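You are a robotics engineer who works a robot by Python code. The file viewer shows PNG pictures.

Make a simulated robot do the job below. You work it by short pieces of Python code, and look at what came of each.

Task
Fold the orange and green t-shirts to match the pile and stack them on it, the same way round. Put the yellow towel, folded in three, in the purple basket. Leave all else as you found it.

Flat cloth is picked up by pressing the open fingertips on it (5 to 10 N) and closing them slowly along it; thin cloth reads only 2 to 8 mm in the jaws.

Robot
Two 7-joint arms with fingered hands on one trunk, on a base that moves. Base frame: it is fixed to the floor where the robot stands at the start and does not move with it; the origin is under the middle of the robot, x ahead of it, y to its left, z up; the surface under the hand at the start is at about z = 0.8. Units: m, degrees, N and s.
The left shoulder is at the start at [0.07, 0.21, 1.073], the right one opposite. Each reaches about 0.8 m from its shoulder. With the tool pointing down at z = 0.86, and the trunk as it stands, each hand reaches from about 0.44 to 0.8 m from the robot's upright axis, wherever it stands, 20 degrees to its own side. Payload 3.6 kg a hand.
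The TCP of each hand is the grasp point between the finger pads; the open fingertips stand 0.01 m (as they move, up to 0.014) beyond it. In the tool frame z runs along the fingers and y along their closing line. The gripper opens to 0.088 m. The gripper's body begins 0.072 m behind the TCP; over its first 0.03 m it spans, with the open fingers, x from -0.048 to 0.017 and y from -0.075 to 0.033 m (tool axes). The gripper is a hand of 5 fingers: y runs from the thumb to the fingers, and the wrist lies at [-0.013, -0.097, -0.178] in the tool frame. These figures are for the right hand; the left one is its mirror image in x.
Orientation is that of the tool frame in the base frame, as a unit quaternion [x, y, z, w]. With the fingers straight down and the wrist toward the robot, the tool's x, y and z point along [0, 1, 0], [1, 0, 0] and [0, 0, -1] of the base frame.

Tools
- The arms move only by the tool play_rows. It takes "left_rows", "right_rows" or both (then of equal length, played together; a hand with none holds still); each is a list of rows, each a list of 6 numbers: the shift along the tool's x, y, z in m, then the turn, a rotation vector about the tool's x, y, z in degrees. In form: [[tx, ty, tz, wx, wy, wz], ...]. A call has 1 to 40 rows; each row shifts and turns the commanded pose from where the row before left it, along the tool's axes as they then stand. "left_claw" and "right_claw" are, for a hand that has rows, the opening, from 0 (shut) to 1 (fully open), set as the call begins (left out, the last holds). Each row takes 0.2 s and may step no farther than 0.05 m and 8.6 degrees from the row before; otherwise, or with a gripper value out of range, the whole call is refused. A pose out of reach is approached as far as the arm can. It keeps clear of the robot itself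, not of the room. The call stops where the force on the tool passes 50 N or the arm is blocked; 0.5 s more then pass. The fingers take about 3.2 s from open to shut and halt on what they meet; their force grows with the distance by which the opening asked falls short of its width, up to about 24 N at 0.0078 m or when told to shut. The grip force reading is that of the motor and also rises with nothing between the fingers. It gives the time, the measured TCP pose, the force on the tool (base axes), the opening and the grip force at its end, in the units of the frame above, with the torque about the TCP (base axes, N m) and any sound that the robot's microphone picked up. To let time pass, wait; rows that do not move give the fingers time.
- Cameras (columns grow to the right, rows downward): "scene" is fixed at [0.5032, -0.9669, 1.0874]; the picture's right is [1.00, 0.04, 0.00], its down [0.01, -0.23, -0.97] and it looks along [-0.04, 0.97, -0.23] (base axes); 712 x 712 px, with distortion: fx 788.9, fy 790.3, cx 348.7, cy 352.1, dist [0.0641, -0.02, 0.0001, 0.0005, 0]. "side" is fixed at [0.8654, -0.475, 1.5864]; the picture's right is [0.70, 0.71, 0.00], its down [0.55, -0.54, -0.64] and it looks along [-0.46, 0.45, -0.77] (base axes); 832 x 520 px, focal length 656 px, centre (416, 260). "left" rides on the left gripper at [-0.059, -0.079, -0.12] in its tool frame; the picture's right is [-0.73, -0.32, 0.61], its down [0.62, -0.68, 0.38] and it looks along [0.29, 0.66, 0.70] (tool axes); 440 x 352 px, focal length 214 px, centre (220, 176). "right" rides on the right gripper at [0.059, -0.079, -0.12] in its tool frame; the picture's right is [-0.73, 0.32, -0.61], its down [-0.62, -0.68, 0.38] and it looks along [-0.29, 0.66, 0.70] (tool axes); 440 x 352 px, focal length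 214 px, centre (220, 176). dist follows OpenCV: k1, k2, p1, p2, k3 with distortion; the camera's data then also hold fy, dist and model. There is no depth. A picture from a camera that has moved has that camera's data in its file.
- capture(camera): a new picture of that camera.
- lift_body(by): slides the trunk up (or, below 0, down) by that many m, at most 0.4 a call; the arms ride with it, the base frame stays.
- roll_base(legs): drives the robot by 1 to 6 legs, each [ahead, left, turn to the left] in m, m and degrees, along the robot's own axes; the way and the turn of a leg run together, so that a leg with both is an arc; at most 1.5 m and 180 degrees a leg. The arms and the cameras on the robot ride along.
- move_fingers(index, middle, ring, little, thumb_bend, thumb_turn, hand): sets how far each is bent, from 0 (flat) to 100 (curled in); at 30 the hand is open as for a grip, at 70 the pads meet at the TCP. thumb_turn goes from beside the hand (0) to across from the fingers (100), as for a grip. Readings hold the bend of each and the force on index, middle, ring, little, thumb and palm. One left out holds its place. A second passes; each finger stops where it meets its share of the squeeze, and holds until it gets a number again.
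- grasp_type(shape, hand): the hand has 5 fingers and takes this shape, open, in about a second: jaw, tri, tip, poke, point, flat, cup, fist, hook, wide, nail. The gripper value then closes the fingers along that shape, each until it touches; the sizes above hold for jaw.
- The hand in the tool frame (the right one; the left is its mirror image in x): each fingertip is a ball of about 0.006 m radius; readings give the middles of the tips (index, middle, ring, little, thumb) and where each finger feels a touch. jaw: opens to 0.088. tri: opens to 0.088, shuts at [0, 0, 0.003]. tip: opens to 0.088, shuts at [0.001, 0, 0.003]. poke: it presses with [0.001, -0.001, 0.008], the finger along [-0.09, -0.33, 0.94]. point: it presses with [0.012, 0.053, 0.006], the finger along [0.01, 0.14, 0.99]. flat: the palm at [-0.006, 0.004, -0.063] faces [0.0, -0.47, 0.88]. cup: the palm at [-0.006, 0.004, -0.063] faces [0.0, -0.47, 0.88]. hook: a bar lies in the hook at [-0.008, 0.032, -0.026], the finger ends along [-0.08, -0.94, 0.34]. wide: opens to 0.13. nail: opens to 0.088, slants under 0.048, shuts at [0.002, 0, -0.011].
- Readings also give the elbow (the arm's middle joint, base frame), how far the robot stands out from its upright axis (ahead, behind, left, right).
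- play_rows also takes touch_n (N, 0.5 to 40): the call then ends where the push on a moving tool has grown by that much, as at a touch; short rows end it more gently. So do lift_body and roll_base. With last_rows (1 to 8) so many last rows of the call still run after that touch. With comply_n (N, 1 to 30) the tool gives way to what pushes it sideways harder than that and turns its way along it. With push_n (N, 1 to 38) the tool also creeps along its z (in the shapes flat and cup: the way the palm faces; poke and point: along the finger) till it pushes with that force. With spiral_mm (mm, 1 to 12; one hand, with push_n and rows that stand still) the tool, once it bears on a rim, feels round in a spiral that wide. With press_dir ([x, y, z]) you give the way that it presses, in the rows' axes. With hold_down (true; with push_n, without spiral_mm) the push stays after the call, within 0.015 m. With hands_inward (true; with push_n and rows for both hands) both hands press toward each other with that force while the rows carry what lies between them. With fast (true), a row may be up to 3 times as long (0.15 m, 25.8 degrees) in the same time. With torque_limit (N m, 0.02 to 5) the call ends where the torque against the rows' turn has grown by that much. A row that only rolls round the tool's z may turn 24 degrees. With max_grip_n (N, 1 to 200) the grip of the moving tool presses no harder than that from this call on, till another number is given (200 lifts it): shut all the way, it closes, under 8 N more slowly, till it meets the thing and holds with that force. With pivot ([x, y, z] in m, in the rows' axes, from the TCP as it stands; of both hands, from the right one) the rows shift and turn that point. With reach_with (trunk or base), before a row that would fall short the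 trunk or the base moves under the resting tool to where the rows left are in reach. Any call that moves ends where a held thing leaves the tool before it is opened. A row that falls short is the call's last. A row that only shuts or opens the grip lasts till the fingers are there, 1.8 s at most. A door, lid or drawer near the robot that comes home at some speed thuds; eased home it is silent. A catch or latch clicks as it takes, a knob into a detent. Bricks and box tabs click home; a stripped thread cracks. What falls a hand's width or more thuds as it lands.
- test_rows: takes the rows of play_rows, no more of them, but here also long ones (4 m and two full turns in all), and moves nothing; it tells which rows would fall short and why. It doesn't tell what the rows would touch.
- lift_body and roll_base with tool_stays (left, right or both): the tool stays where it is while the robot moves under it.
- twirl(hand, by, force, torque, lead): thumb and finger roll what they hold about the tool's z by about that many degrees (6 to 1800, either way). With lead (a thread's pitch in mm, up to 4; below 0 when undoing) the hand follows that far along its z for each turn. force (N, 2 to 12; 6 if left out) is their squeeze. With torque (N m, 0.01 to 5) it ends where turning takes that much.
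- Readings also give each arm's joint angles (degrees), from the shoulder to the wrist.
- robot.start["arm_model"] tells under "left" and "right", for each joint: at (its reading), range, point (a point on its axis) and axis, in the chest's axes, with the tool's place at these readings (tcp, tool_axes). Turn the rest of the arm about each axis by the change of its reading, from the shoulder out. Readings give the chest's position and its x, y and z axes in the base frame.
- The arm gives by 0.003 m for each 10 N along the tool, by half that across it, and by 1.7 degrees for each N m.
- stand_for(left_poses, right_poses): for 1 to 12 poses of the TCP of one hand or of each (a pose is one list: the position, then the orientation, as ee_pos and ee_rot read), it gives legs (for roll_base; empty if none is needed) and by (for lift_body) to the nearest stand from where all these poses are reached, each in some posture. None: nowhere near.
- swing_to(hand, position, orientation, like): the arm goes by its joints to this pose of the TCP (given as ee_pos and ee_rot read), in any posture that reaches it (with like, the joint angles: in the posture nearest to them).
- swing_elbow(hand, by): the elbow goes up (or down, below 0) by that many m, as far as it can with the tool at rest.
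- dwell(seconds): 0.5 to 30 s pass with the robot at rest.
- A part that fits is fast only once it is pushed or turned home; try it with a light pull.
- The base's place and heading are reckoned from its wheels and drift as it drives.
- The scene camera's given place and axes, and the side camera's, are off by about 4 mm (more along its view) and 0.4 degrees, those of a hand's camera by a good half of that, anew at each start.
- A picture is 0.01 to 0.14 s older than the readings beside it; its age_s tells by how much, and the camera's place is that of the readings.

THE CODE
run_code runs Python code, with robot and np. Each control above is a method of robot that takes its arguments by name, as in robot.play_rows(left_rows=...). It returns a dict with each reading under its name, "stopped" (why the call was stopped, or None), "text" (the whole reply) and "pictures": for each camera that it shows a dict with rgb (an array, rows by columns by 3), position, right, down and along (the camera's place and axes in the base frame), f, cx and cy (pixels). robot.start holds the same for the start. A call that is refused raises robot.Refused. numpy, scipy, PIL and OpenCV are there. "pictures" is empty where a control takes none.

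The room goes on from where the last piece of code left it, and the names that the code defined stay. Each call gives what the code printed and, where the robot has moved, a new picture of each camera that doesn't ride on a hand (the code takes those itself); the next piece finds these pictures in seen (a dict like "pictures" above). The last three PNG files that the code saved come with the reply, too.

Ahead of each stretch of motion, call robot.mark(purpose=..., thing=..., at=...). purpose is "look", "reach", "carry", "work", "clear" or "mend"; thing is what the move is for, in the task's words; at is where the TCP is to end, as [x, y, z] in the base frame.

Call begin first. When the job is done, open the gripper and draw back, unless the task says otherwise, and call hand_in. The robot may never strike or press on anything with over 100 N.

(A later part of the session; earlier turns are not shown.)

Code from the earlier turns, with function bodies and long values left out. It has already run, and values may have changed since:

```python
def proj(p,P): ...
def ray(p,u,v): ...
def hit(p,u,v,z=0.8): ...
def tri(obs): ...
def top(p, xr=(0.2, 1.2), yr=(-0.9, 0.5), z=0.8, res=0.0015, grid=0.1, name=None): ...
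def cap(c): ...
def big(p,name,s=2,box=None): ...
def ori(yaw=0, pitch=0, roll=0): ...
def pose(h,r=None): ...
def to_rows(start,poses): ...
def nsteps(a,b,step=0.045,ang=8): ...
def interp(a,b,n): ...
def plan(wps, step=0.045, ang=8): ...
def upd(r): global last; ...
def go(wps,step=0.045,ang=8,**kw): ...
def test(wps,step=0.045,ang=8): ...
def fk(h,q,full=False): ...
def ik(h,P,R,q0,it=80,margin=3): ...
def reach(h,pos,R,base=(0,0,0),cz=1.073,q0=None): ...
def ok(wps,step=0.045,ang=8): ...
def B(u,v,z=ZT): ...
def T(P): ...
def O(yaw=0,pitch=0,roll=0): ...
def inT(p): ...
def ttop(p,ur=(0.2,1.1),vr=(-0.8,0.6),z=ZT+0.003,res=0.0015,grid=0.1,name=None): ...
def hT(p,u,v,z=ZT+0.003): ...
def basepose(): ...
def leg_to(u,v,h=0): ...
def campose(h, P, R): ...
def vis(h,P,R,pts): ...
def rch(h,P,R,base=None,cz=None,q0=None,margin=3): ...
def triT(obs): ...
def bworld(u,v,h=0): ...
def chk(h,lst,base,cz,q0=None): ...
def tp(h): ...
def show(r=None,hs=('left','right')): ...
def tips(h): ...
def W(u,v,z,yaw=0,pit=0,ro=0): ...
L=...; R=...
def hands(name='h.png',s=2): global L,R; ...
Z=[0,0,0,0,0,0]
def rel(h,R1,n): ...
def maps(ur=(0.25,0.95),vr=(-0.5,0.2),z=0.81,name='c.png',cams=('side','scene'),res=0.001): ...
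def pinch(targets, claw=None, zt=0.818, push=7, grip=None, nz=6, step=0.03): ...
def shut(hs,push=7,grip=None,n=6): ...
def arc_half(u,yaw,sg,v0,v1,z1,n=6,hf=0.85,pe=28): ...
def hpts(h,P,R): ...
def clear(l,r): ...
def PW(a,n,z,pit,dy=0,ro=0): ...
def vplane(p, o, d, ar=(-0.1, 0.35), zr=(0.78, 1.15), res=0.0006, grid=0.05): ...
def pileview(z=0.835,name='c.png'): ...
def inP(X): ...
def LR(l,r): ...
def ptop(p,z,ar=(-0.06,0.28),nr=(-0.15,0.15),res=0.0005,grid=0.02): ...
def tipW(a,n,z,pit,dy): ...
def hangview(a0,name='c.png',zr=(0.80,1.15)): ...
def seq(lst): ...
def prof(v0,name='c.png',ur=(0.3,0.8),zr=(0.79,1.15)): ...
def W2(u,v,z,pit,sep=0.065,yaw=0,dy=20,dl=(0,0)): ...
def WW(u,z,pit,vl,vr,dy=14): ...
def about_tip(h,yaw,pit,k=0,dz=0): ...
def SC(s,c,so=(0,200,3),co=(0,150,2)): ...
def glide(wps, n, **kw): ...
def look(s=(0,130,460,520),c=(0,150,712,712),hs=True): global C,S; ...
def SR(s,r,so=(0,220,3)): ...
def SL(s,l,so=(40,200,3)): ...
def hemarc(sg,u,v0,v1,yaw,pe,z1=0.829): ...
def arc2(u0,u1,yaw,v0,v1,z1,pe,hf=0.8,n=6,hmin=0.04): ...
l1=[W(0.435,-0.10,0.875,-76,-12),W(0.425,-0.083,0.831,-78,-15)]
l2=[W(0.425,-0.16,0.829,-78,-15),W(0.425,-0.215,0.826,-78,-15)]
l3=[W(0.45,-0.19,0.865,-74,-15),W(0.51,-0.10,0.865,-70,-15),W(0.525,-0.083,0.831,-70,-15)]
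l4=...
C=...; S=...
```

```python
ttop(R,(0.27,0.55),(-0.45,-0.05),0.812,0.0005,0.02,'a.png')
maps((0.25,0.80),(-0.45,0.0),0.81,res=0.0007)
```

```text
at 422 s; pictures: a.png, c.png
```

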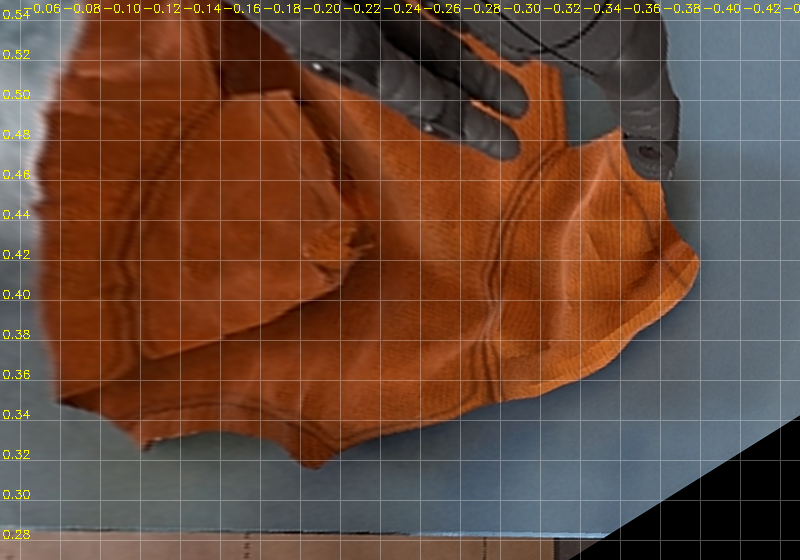

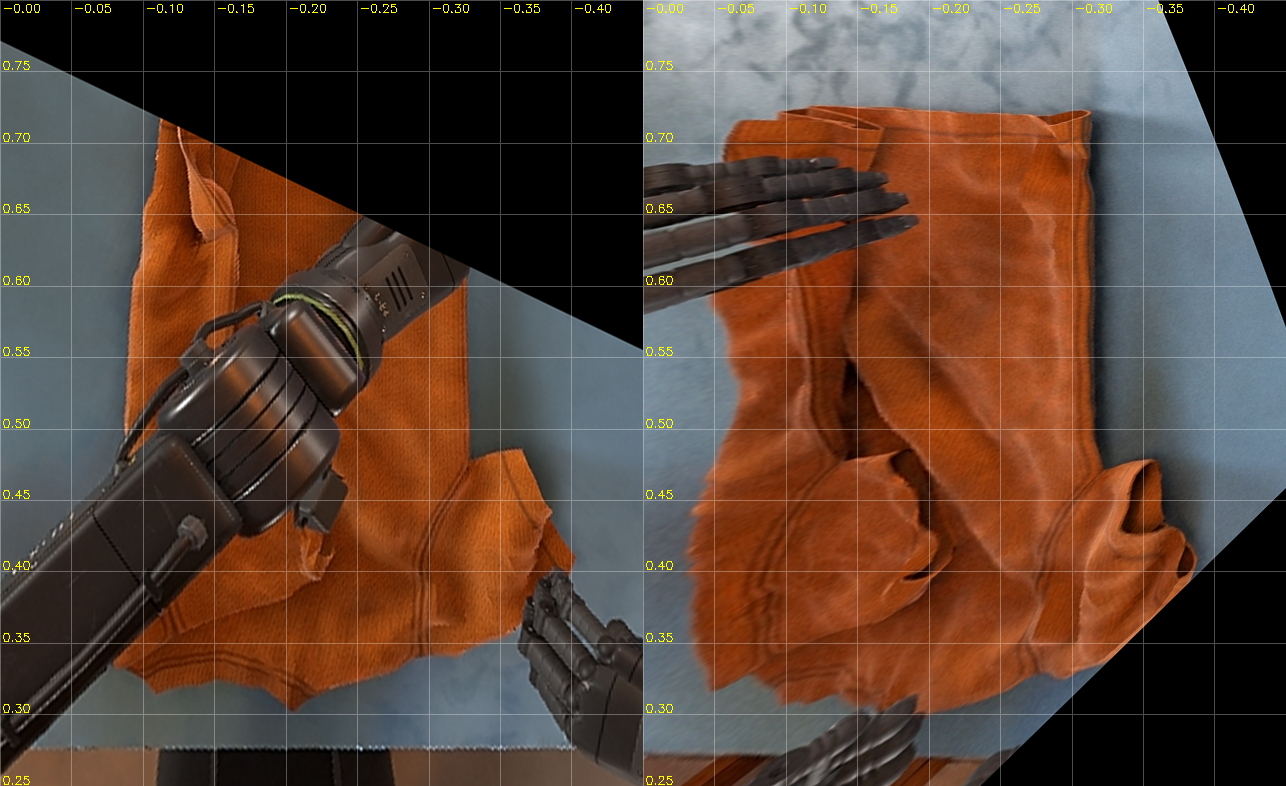

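```python
robot.mark(purpose='reach',thing='orange t-shirt, right sleeve and right hem corner',at=list(B(0.42,-0.363,0.816)))
w={'left':[W(0.684,-0.297,0.835,-68,2),W(0.685,-0.299,0.816,-68,2)],'right':[W(0.421,-0.364,0.845,80,2),W(0.42,-0.363,0.816,80,2)]}
if ok(w,0.025):
    go(w,0.025,left_claw=0.34)
    upd(robot.play_rows(left_rows=[Z]*5,right_rows=[Z]*5,push_n=7));show()
    print(tips('left'),tips('right'))
    hands()
```

```text
t 424.7 stopped None base [ 0.1   -0.194 -0.05 ] cz 1.2437
  left [ 0.6843 -0.2988  0.817 ] F [-0.8 -0.5 -0.3] open 0.0297 g 0.0 ff [0.0, 0.0, 0.0, 0.1, 0.1, 0.0] q [60, -4, -82, 36, 89, -38, -41]
  right [ 0.4199 -0.3618  0.8162] F [0.4 0.1 0. ] open 0.0326 g 0.0 ff [0.1, 0.0, 0.0, 0.1, 0.0, 0.1] q [33, 67, -78, 119, 76, -32, -40]
t 426.0 stopped None base [ 0.1   -0.194 -0.05 ] cz 1.244
  left [ 0.684  -0.299   0.8118] F [-0.7  0.7  8. ] open 0.0301 g 0.0 ff [0.0, 0.1, 0.0, 0.1, 0.1, 0.0] q [59, -6, -80, 32, 90, -39, -44]
  right [ 0.4198 -0.3621  0.8121] F [ 0.2 -0.8  7.7] open 0.0332 g 0.0 ff [0.1, 0.0, 0.0, 0.1, 0.0, 0.0] q [33, 67, -78, 118, 76, -32, -41]
[[ 0.6875 -0.3204  0.8095]
 [ 0.7    -0.315   0.808 ]
 [ 0.7131 -0.3096  0.8126]
 [ 0.7255 -0.3073  0.8225]
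 [ 0.6761 -0.2786  0.8088]] [[ 0.4187 -0.3388  0.8091]
 [ 0.4326 -0.3413  0.8098]
 [ 0.4464 -0.3438  0.813 ]
 [ 0.4589 -0.3443  0.8226]
 [ 0.4155 -0.3861  0.8083]]
at 426 s; pictures: scene, side, h.png
```

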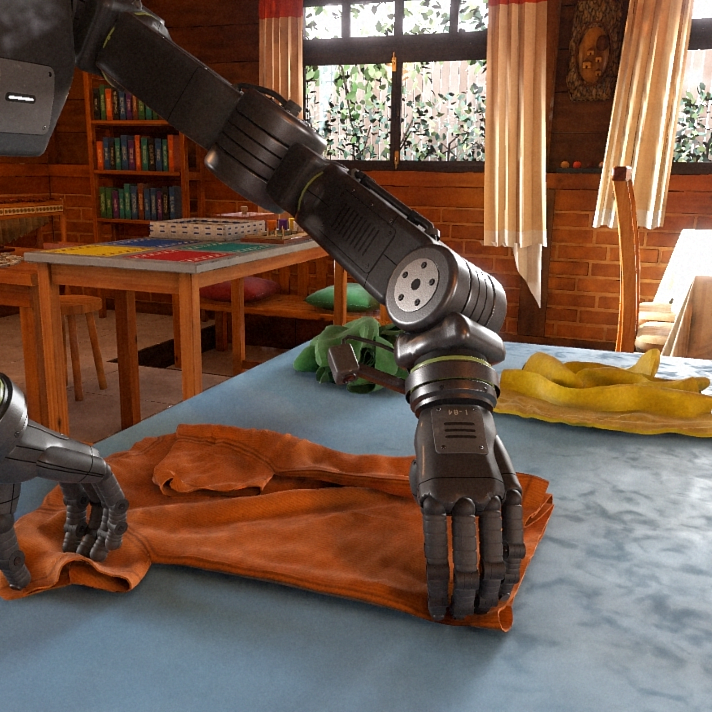

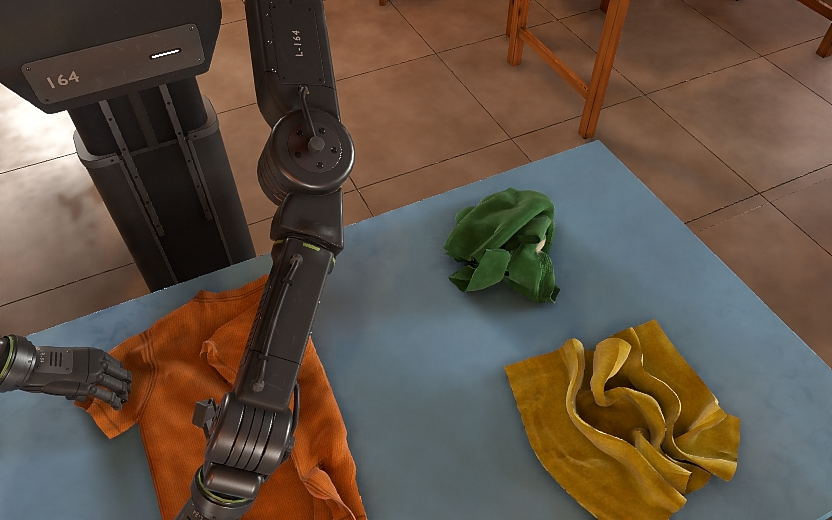

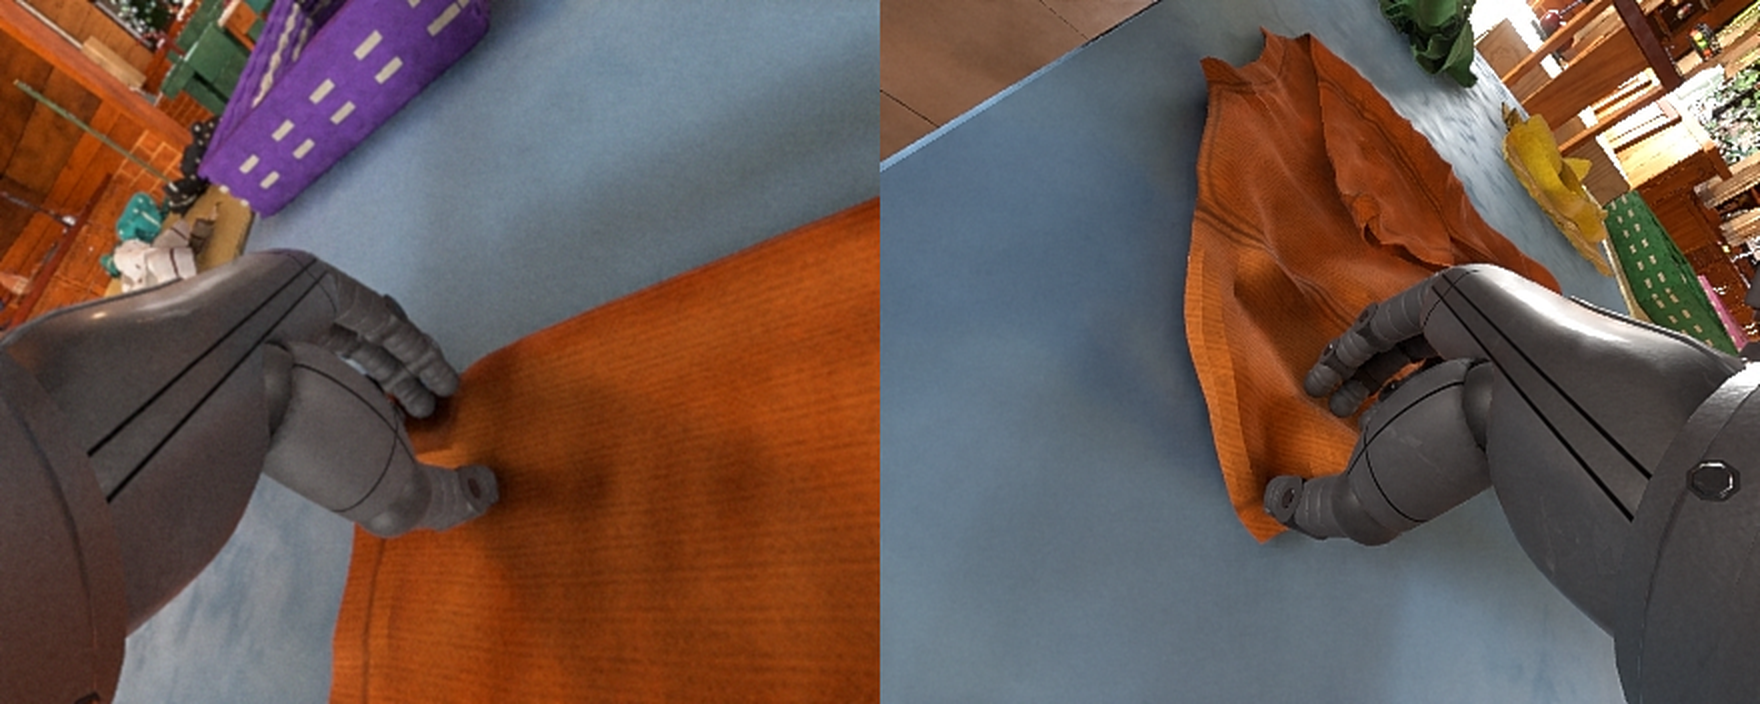

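```python
shut(['left','right'],grip=12)
robot.mark(purpose='work',thing='orange t-shirt, fold the right side in',at=list(B(0.418,-0.17,0.838)))
w={'right':arc2(0.42,0.418,80,-0.362,-0.17,0.84,-26),'left':arc2(0.684,0.682,-68,-0.299,-0.228,0.83,34)}
print([clear(a,b) for a,b in zip(w['left'],w['right'])])
if ok(w,0.02):
    go(w,0.02)
    hands();maps((0.25,0.80),(-0.45,0.0),0.81,res=0.0007)
```

```text
t 429.0 stopped None base [ 0.1   -0.194 -0.05 ] cz 1.2439
  left [ 0.6848 -0.2992  0.8121] F [1. 0. 8.] open 0.0 g 12.0 ff [0.0, 0.1, 0.1, 0.0, 0.0, 0.1] q [59, -6, -80, 32, 90, -38, -44]
  right [ 0.4201 -0.3619  0.8126] F [ 1.1 -1.   8.5] open 0.0 g 12.1 ff [0.1, 0.0, 0.0, 0.1, 0.1, 0.0] q [33, 67, -78, 118, 76, -32, -41]
[0.134, 0.118, 0.102, 0.09, 0.084, 0.081]
t 433.9 stopped None base [ 0.1   -0.194 -0.05 ] cz 1.2434
  right [ 0.4179 -0.1691  0.8369] F [-0.3  0.9  1.4] open 0.0 g 11.7 ff [0.0, 0.1, 0.0, 0.0, 0.0, 0.1] q [64, 18, -103, 110, 56, -70, 19]
  left [ 0.6818 -0.2277  0.8273] F [-0.1 -2.1  0. ] open 0.0 g 12.1 ff [0.1, 0.0, 0.0, 0.0, 0.1, 0.0] q [38, 12, -51, 53, 114, -37, -88]
at 434 s; pictures: scene, side, h.png, c.png
```

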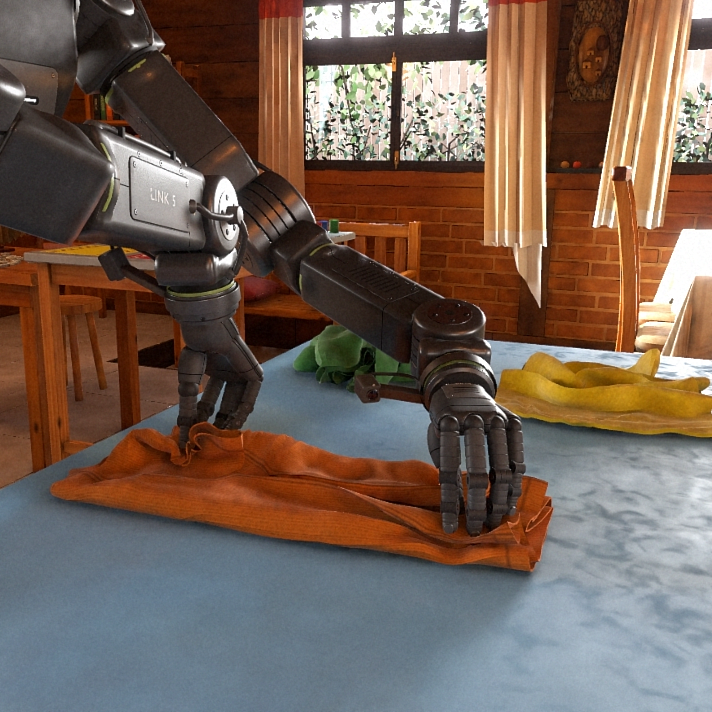

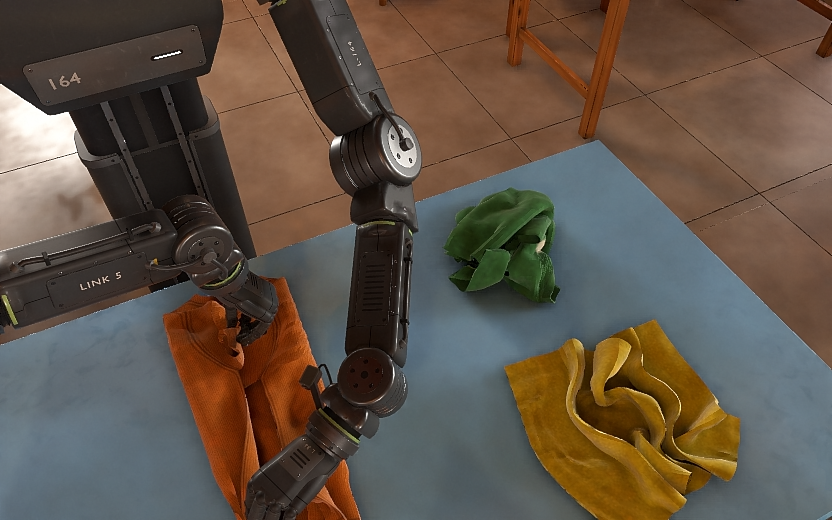

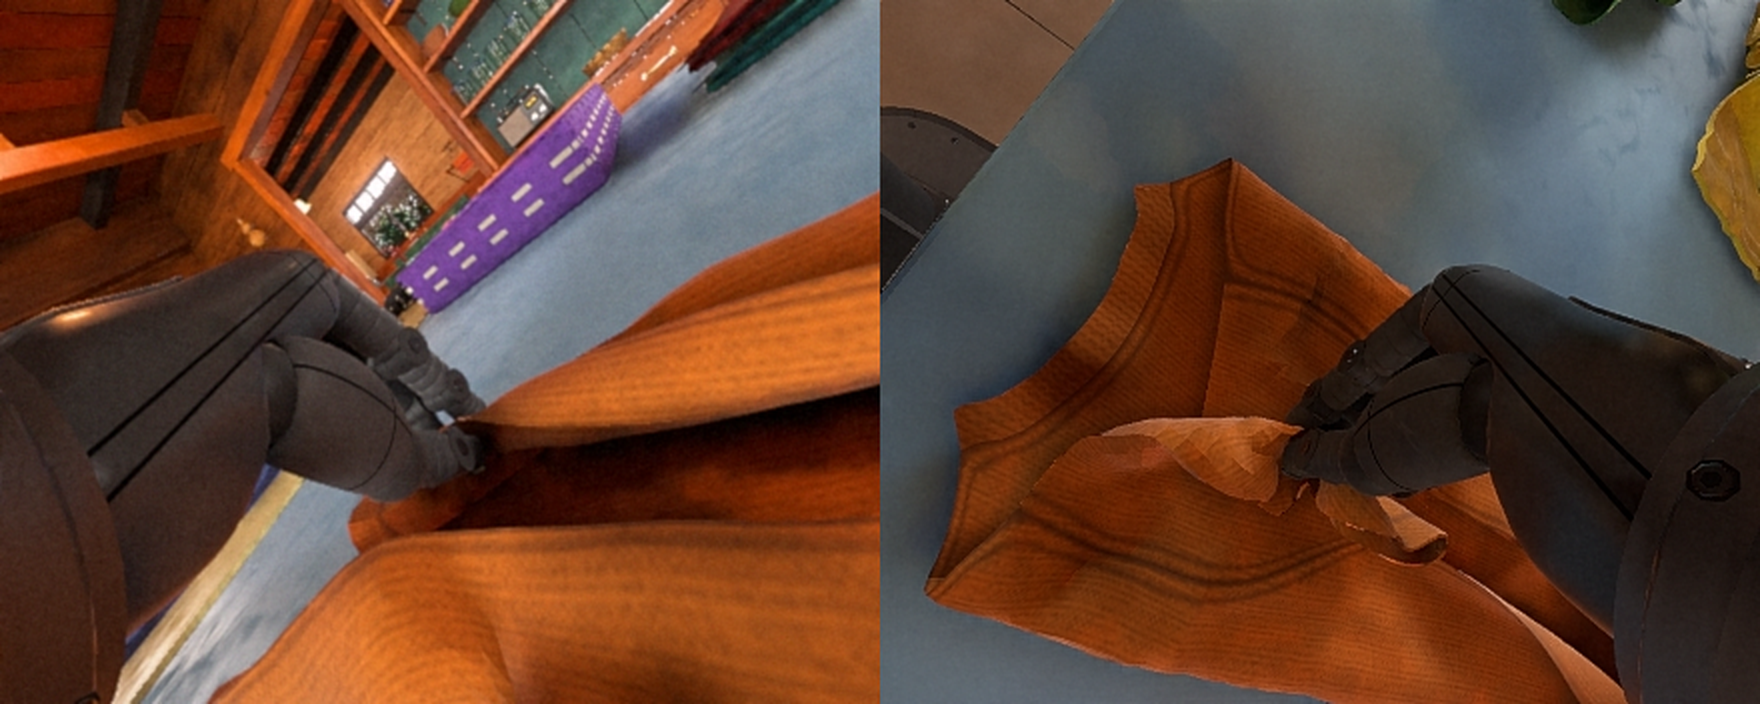

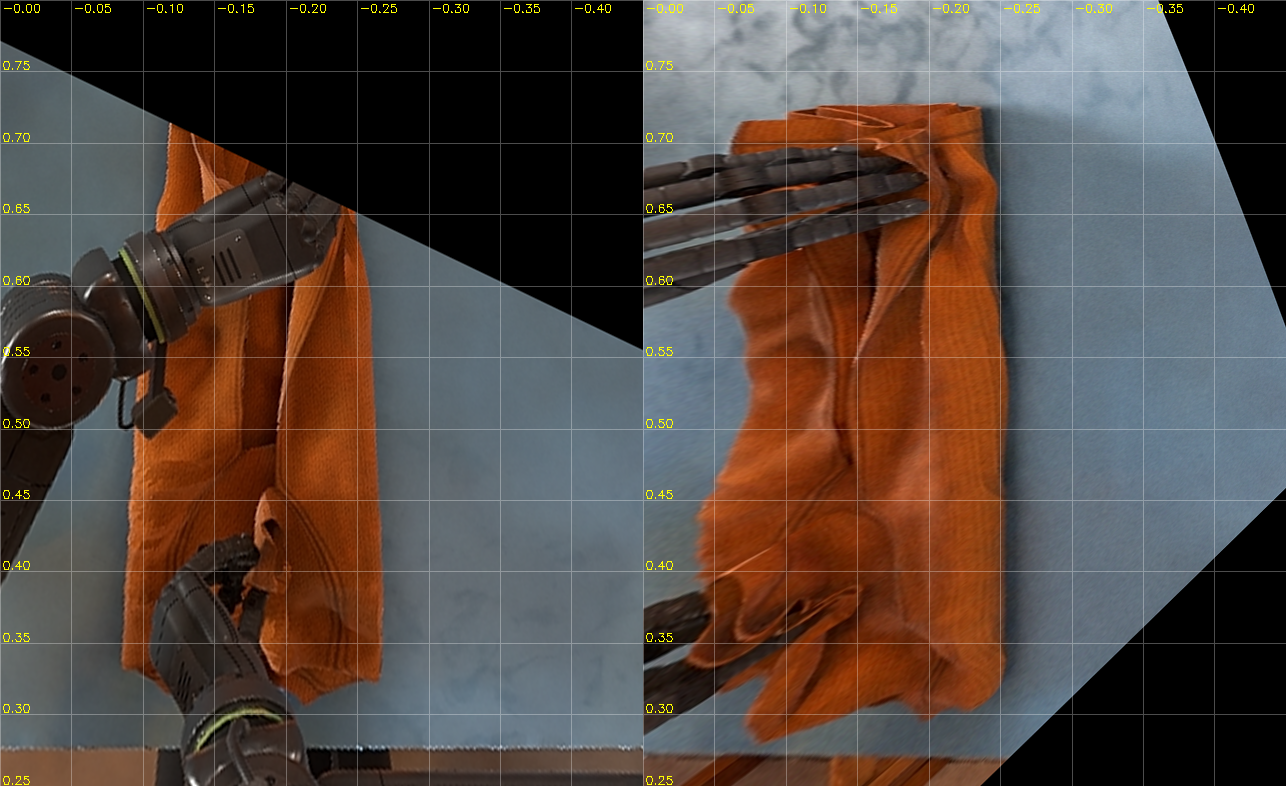

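```python
go({'right':[W(0.418,-0.157,0.838,80,-26)]},0.007)
robot.mark(purpose='clear',thing='orange t-shirt, right side',at=list(B(0.42,-0.15,0.89)))
glide({'right':W(0.418,-0.145,0.846,80,-26),'left':W(0.682,-0.218,0.834,-68,34)},6,left_claw=0.38,right_claw=0.38)
w={'right':[W(0.42,-0.135,0.885,78,-20),W(0.415,-0.235,0.885,78,-15)],'left':[W(0.68,-0.19,0.87,-66,26),W(0.66,-0.11,0.91,-50,10)]}
print([clear(a,b) for a,b in zip(w['left'],w['right'])])
if ok(w,0.04):
    go(w,0.04)
    hands();maps((0.25,0.80),(-0.45,0.0),0.81,res=0.0007)
    S=cap('side');C=cap('scene');big(C,'b.png',3,(0,380,600,610))
```

```text
t 434.9 stopped None base [ 0.1   -0.194 -0.05 ] cz 1.2434
  right [ 0.4178 -0.1571  0.8379] F [-0.8  0.1  1. ] open 0.0 g 11.7 ff [0.1, 0.0, 0.1, 0.0, 0.0, 0.0] q [64, 15, -103, 108, 56, -70, 19]
t 436.7 stopped None base [ 0.1   -0.194 -0.05 ] cz 1.2431
  right [ 0.4185 -0.1455  0.846 ] F [-0.3  0.9  0.6] open 0.033 g 0.1 ff [0.0, 0.0, 0.0, 0.0, 0.1, 0.1] q [68, 13, -105, 107, 59, -68, 21]
  left [ 0.6814 -0.2175  0.8332] F [ 0.6 -2.7 -0.3] open 0.0326 g 0.1 ff [0.1, 0.1, 0.0, 0.0, 0.1, 0.0] q [38, 14, -51, 56, 114, -37, -87]
[0.078, 0.145]
t 438.2 stopped None base [ 0.1   -0.194 -0.05 ] cz 1.2448
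  right [ 0.4144 -0.2352  0.8844] F [0.2 0.7 0.8] open 0.033 g 0.1 ff [0.0, 0.0, 0.0, 0.0, 0.1, 0.0] q [69, 39, -104, 128, 53, -59, 19]
  left [ 0.661  -0.1096  0.9104] F [-1.  -1.6 -0.2] open 0.0326 g 0.1 ff [0.1, 0.0, 0.0, 0.0, 0.0, 0.1] q [58, 41, -77, 94, 65, -35, 2]
at 438 s; pictures: scene, side, h.png, c.png, b.png
```

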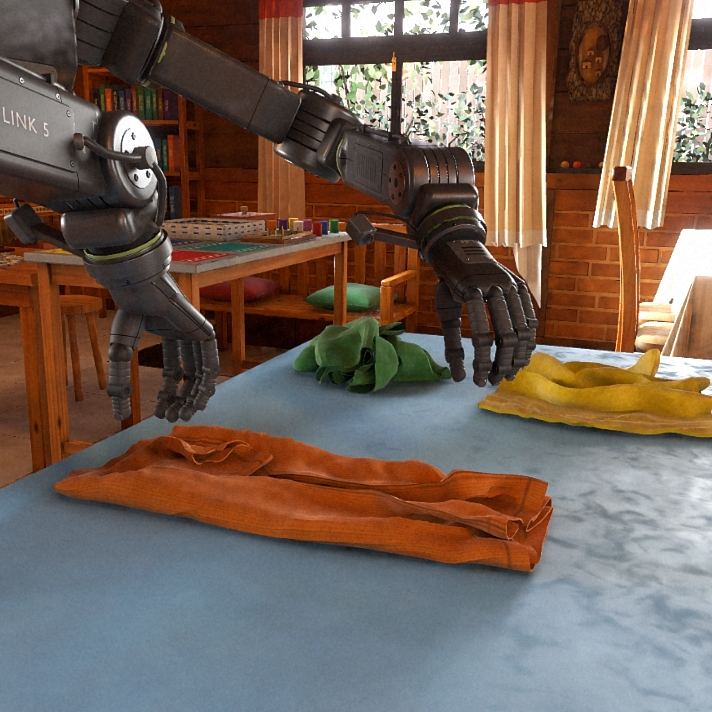

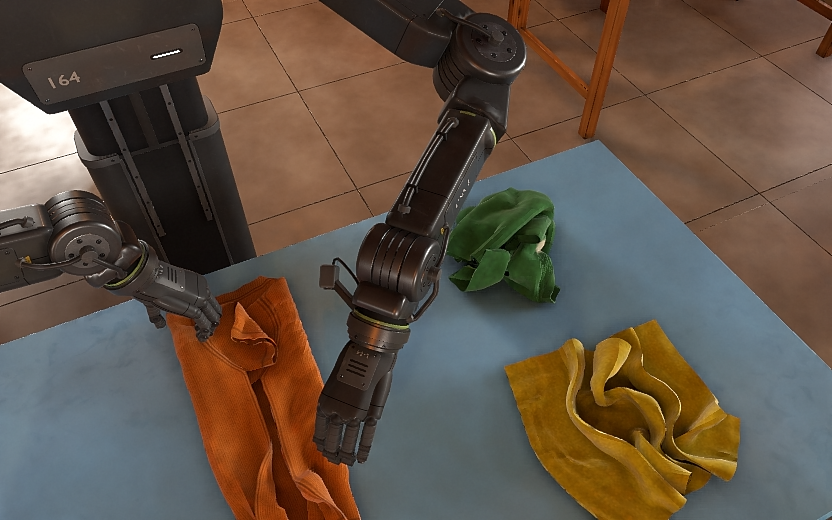

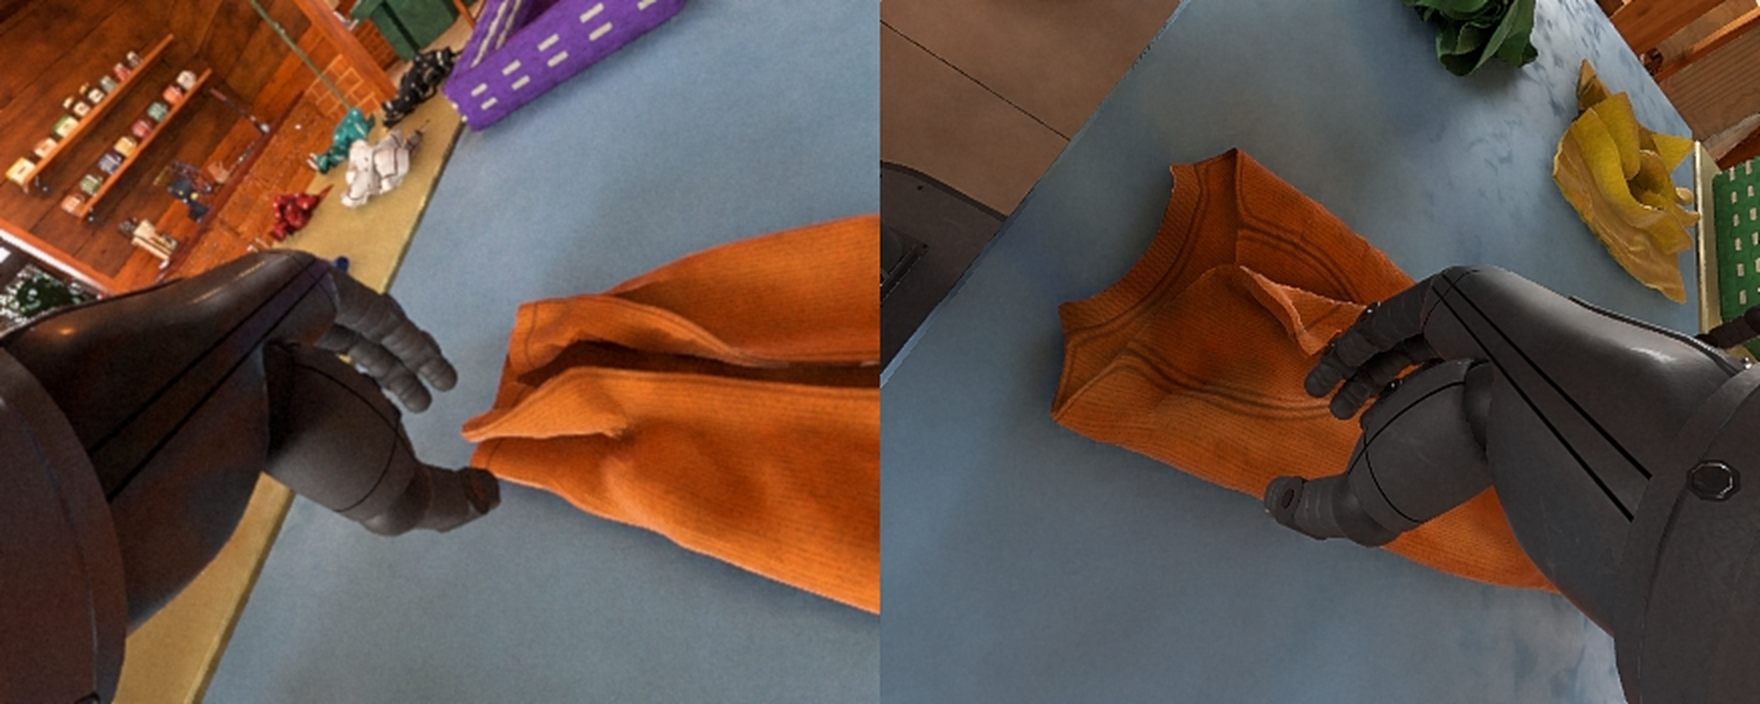

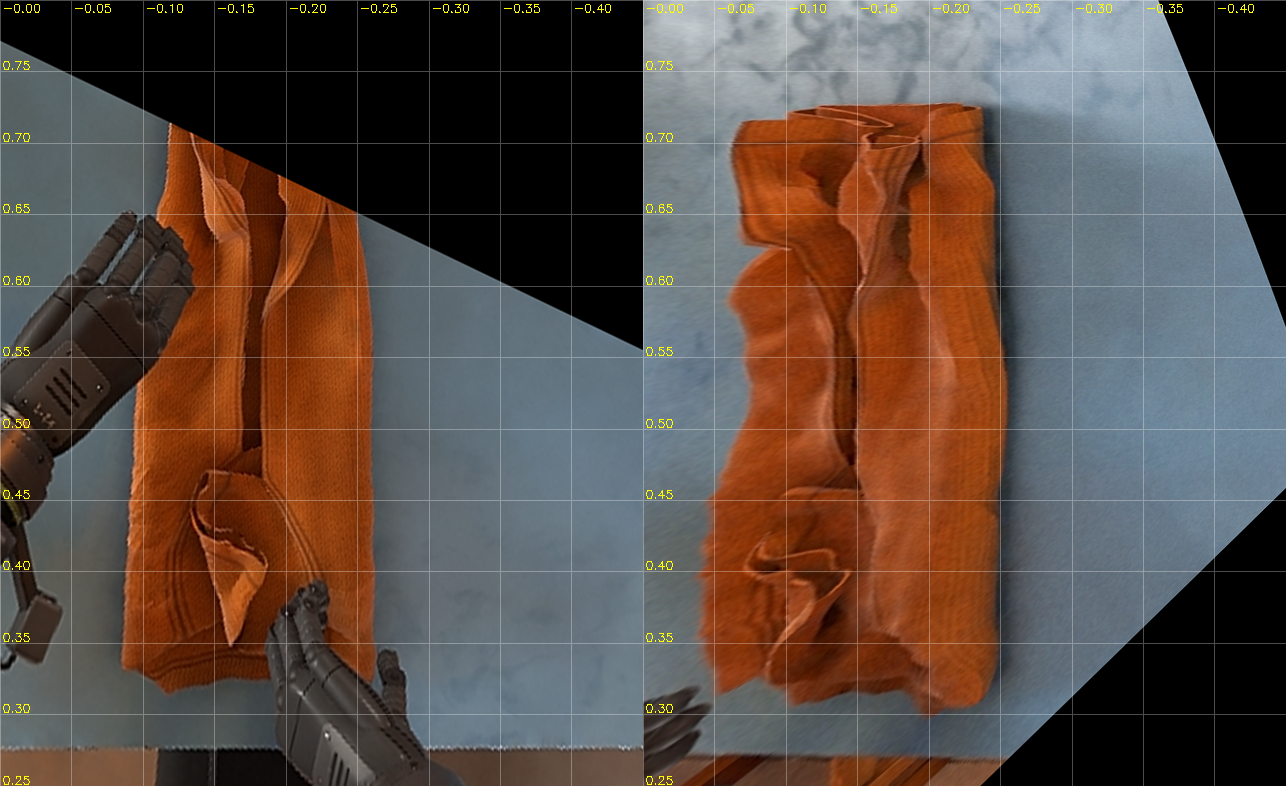

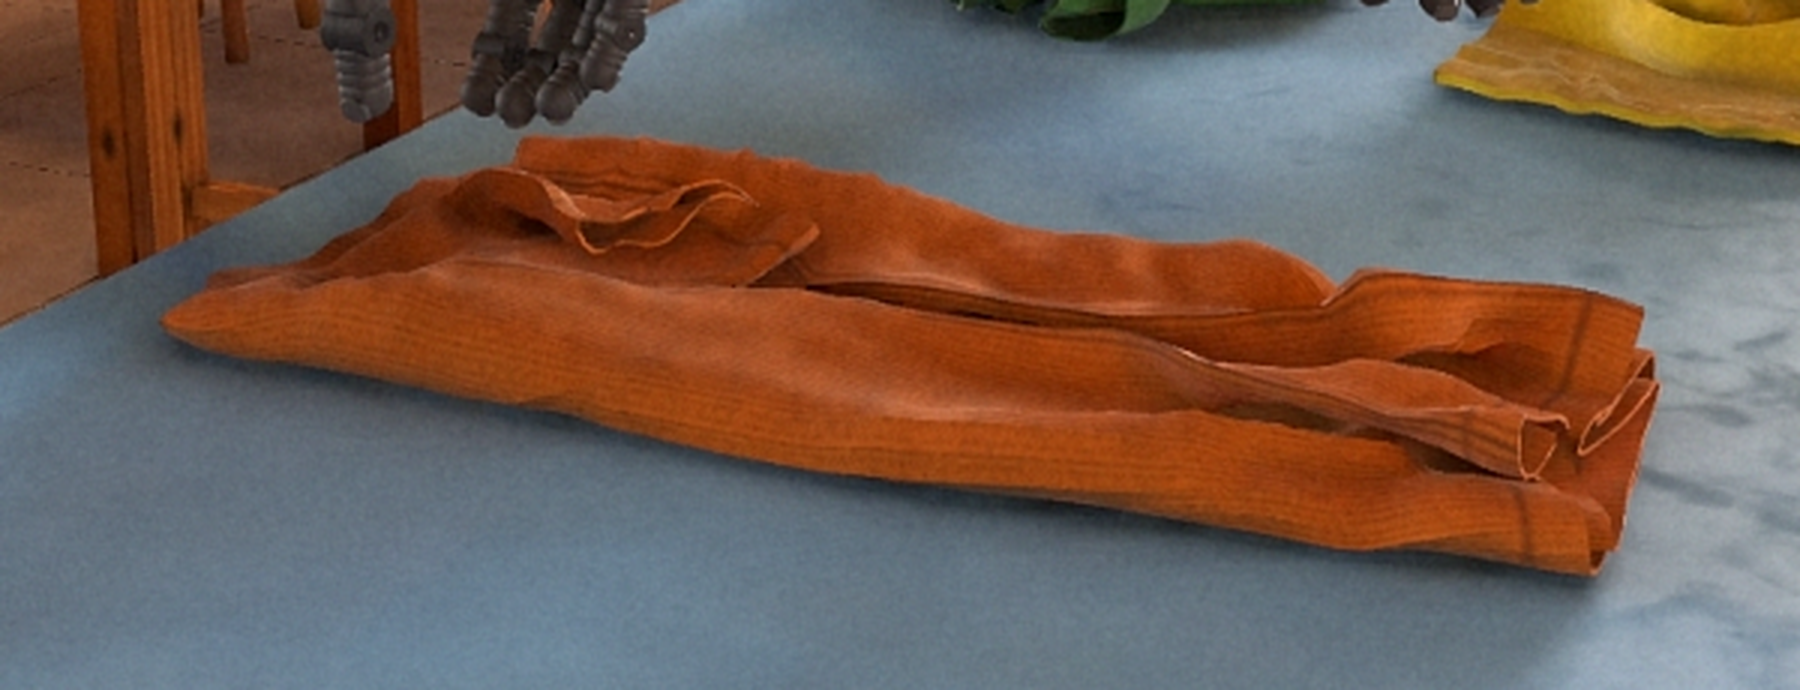

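```python
robot.mark(purpose='work',thing='orange t-shirt, smooth the right sleeve',at=list(B(0.385,-0.13,0.84)))
w={'right':[W(0.385,-0.232,0.843,78,-15),W(0.385,-0.18,0.842,78,-15),W(0.385,-0.13,0.839,78,-15),W(0.385,-0.135,0.875,70,-10)]}
if ok(w,0.02):
    go(w,0.02)
    S=cap('side');C=cap('scene');big(C,'b.png',3,(0,380,600,610))
def WR(u,v,z,pit,sep=0.06,dy=15,ro=8,du=0,yaw=0):
    c,s=np.cos(np.radians(yaw)),np.sin(np.radians(yaw))
    return {'left':W(u-s*sep+du,v+c*sep,z,yaw-dy,pit,ro),'right':W(u+s*sep-du,v-c*sep,z,yaw+dy,pit,-ro)}
for ro in (10,-10):
    p=WR(0.35,-0.173,0.816,2,0.055,15,ro)
    print(ro,clear(p['left'],p['right']),T(p['left'][0]+p['left'][1].apply([0.013,-0.097,-0.178])))
```

```text
t 441.0 stopped None base [ 0.1   -0.194 -0.05 ] cz 1.243
  right [ 0.3852 -0.1343  0.8754] F [ 0.2  0.3 -0.4] open 0.033 g 0.1 ff [0.1, 0.0, 0.0, 0.0, 0.0, 0.0] q [60, 22, -100, 124, 38, -67, 38]
10 -0.044 [ 0.24569049 -0.10879597  0.99005979]
-10 0.037 [ 0.26184256 -0.04912442  0.98554769]
at 441 s; pictures: scene, side, b.png
```

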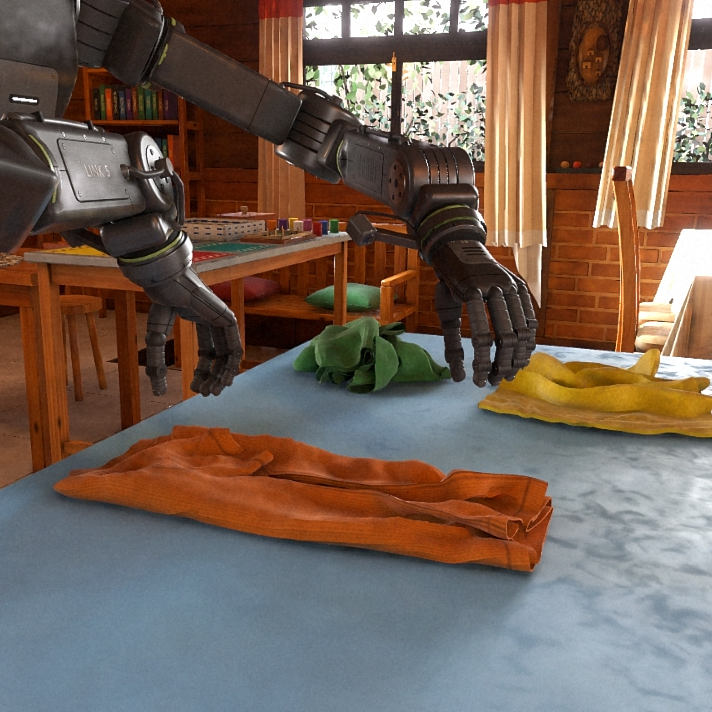

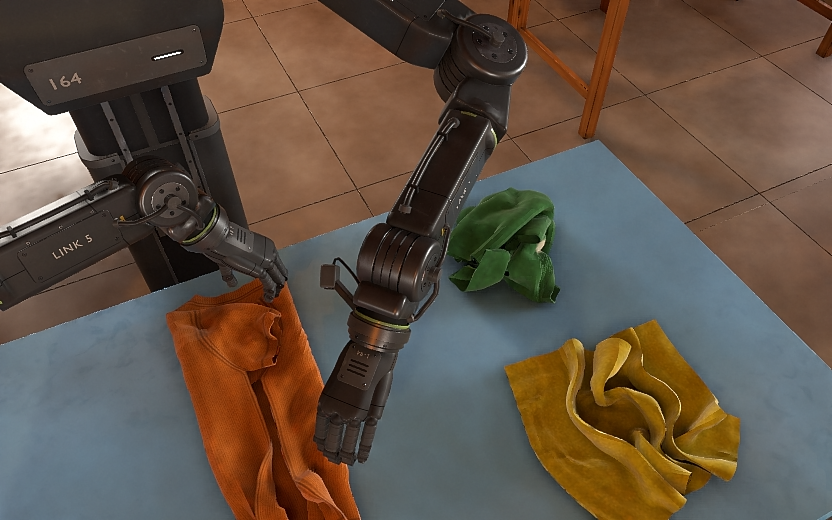

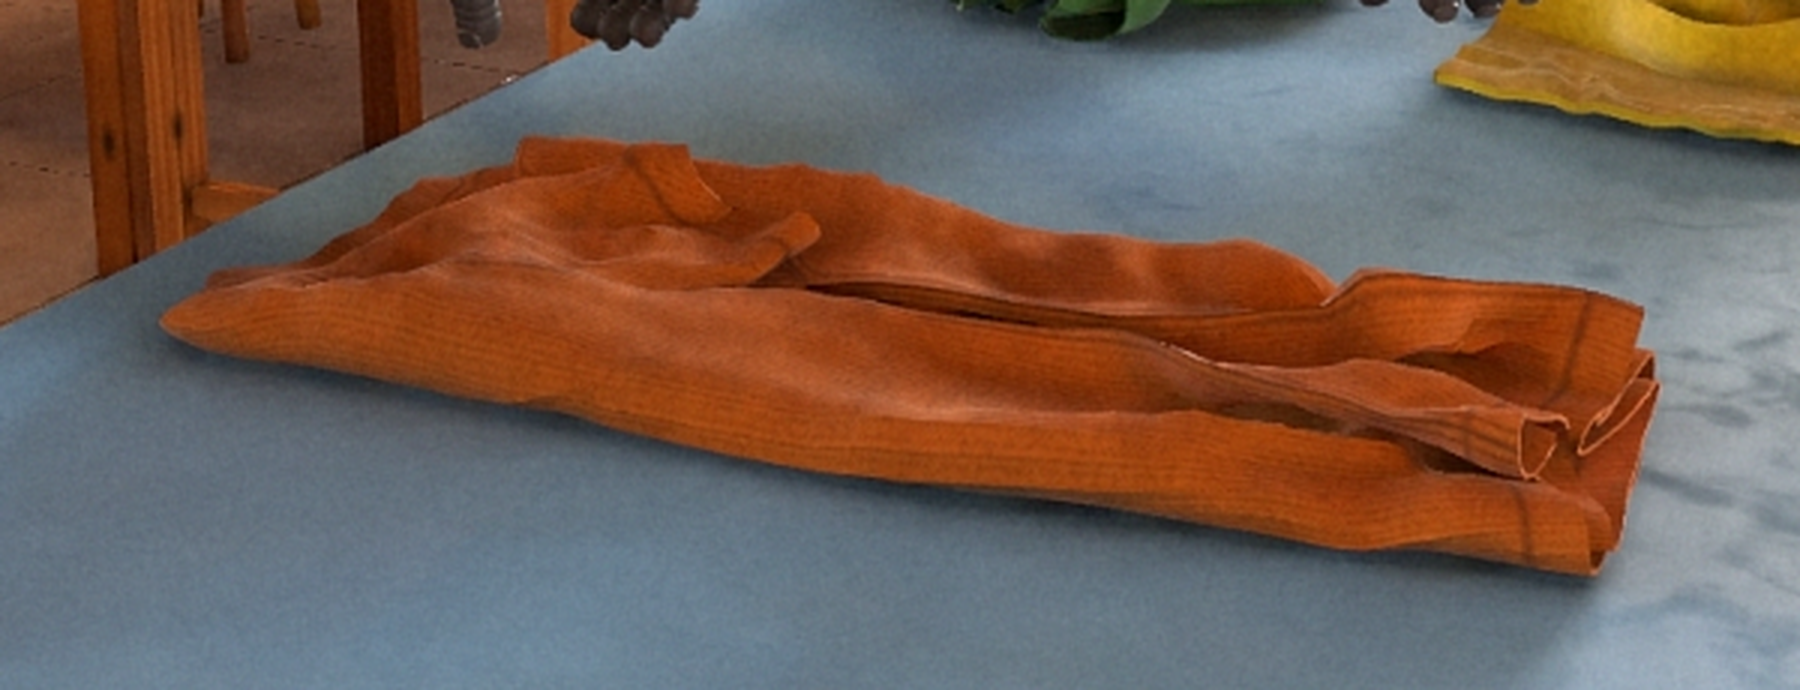

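```python
def WR(u,v,z,pit,sep=0.06,dy=15,ro=8,du=0,yaw=0):
    c,s=np.cos(np.radians(yaw)),np.sin(np.radians(yaw))
    return {'left':W(u-s*sep+du,v+c*sep,z,yaw-dy,pit,-ro),'right':W(u+s*sep-du,v-c*sep,z,yaw+dy,pit,ro)}
for dy in (15,25,35):
    s=[WR(0.37,-0.173,0.89,2,0.075,dy+10,6,0.003),WR(0.35,-0.173,0.85,2,0.06,dy,6,0.003),WR(0.35,-0.173,0.816,2,0.06,dy,6,0.003),WR(0.39,-0.173,0.875,-6,0.06,dy,6),WR(0.52,-0.177,0.90,-14,0.06,dy,6),WR(0.64,-0.18,0.875,-22,0.06,dy,6),WR(0.685,-0.182,0.845,-24,0.06,dy,6)]
    print(dy,[clear(x['left'],x['right']) for x in s],ok(seq(s),0.05,8.5))
maps((0.25,0.80),(-0.35,0.0),0.81,res=0.0006,cams=('side',))
```

```text
left hand would fall short: row 6 (row 6: joint 4 at its end (1 is at the shoulder); short by 0.032 m and 3.0 degrees; another posture of the arm reaches the last pose; with reach_with the robot looks for a place from which the rows are in reach)
right hand would fall short: row 6, 11, 12, 13, 14, 15, 16, 17, 18, 19 (row 6: joint 4 at its end (1 is at the shoulder); short by 0.019 m and 7.0 degrees; another posture of the arm reaches the last pose; with reach_with the robot looks for a place from which the rows are in reach)
15 [0.093, 0.03, 0.03, 0.021, 0.011, 0.0, -0.002] False
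left hand would fall short: row 6 (row 6: joint 4 at its end (1 is at the shoulder); short by 0.022 m and 1.0 degrees; another posture of the arm reaches the last pose; with reach_with the robot looks for a place from which the rows are in reach)
right hand would fall short: row 6 (row 6: joint 4 at its end (1 is at the shoulder); short by 0.014 m and 4.0 degrees; another posture of the arm reaches the last pose; with reach_with the robot looks for a place from which the rows are in reach)
25 [0.095, 0.063, 0.063, 0.048, 0.032, 0.015, 0.01] False
left hand would fall short: row 6 (row 6: joint 4 at its end (1 is at the shoulder); short by 0.008 m and 0.0 degrees; another posture of the arm reaches the last pose; with reach_with the robot looks for a place from which the rows are in reach)
right hand would fall short: row 6 (row 6: joint 4 at its end (1 is at the shoulder); short by 0.004 m and 1.0 degrees; another posture of the arm reaches the last pose; with reach_with the robot looks for a place from which the rows are in reach)
35 [0.09, 0.065, 0.065, 0.055, 0.047, 0.031, 0.025] False
at 441 s; pictures: scene, side, c.png
```

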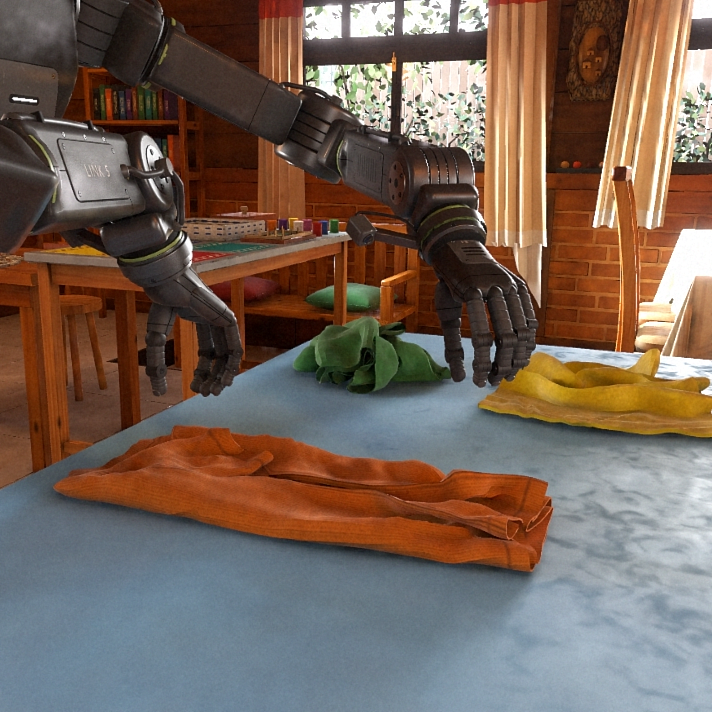

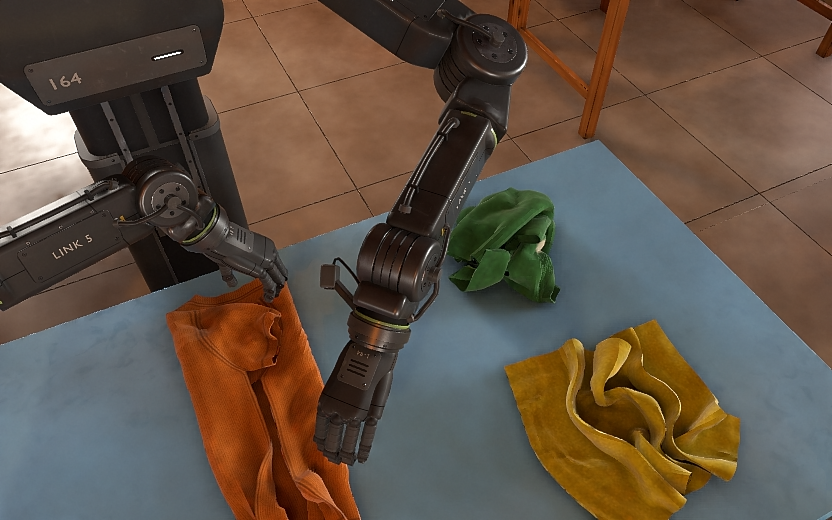

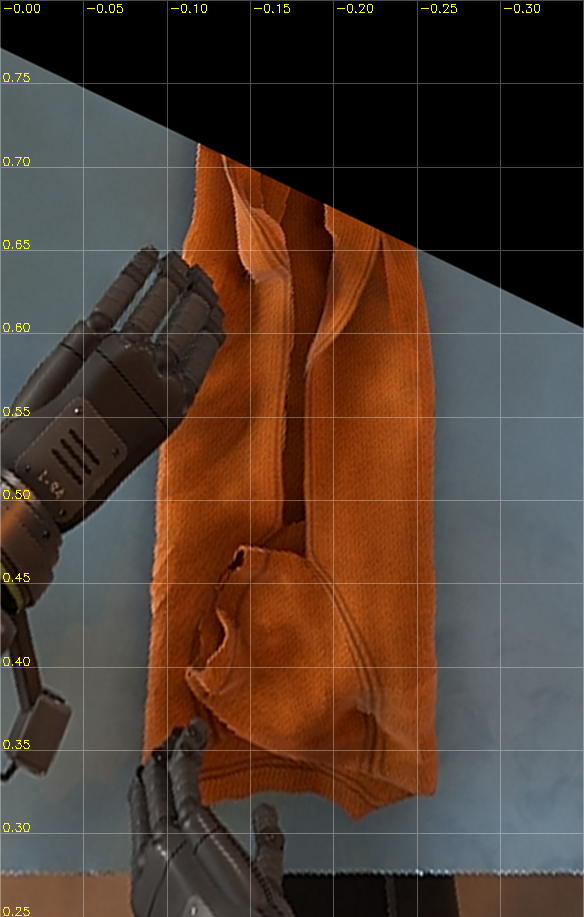

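```python
robot.mark(purpose='reach',thing='orange t-shirt, shoulder corners',at=list(B(0.352,-0.113,0.816)))
s=[{'left':W(0.50,-0.08,0.895,-40,4,-3),'right':W(0.40,-0.22,0.885,50,-4,3)},WR(0.385,-0.173,0.865,0,0.065,30,6,0.003),WR(0.354,-0.173,0.84,2,0.06,27,6,0.003),WR(0.352,-0.173,0.818,2,0.06,27,6,0.004)]
print([clear(x['left'],x['right']) for x in s])
if ok(seq(s),0.035):
    go(seq(s),0.035,left_claw=0.4,right_claw=0.4)
    print(tips('left'),tips('right'));hands()
```

```text
[0.114, 0.076, 0.07, 0.07]
t 444.0 stopped None base [ 0.1   -0.194 -0.05 ] cz 1.2433
  left [ 0.3551 -0.1131  0.8178] F [-0.8 -0.7  0.2] open 0.0339 g 0.2 ff [0.0, 0.0, 0.0, 0.1, 0.0, 0.1] q [13, 52, -79, 136, -10, -61, 65]
  right [ 0.3479 -0.2335  0.8178] F [-0.  -0.9 -0.3] open 0.035 g 0.1 ff [0.0, 0.0, 0.0, 0.1, 0.1, 0.0] q [30, 45, -99, 134, -13, -69, 78]
[[ 0.3729 -0.1282  0.8158]
 [ 0.3802 -0.1161  0.8147]
 [ 0.3872 -0.1033  0.8162]
 [ 0.3941 -0.0914  0.8254]
 [ 0.3338 -0.1023  0.8145]] [[ 0.3664 -0.2182  0.8166]
 [ 0.3728 -0.2298  0.8142]
 [ 0.38   -0.2425  0.8161]
 [ 0.3864 -0.2549  0.8246]
 [ 0.3258 -0.2448  0.8138]]
at 444 s; pictures: scene, side, h.png
```

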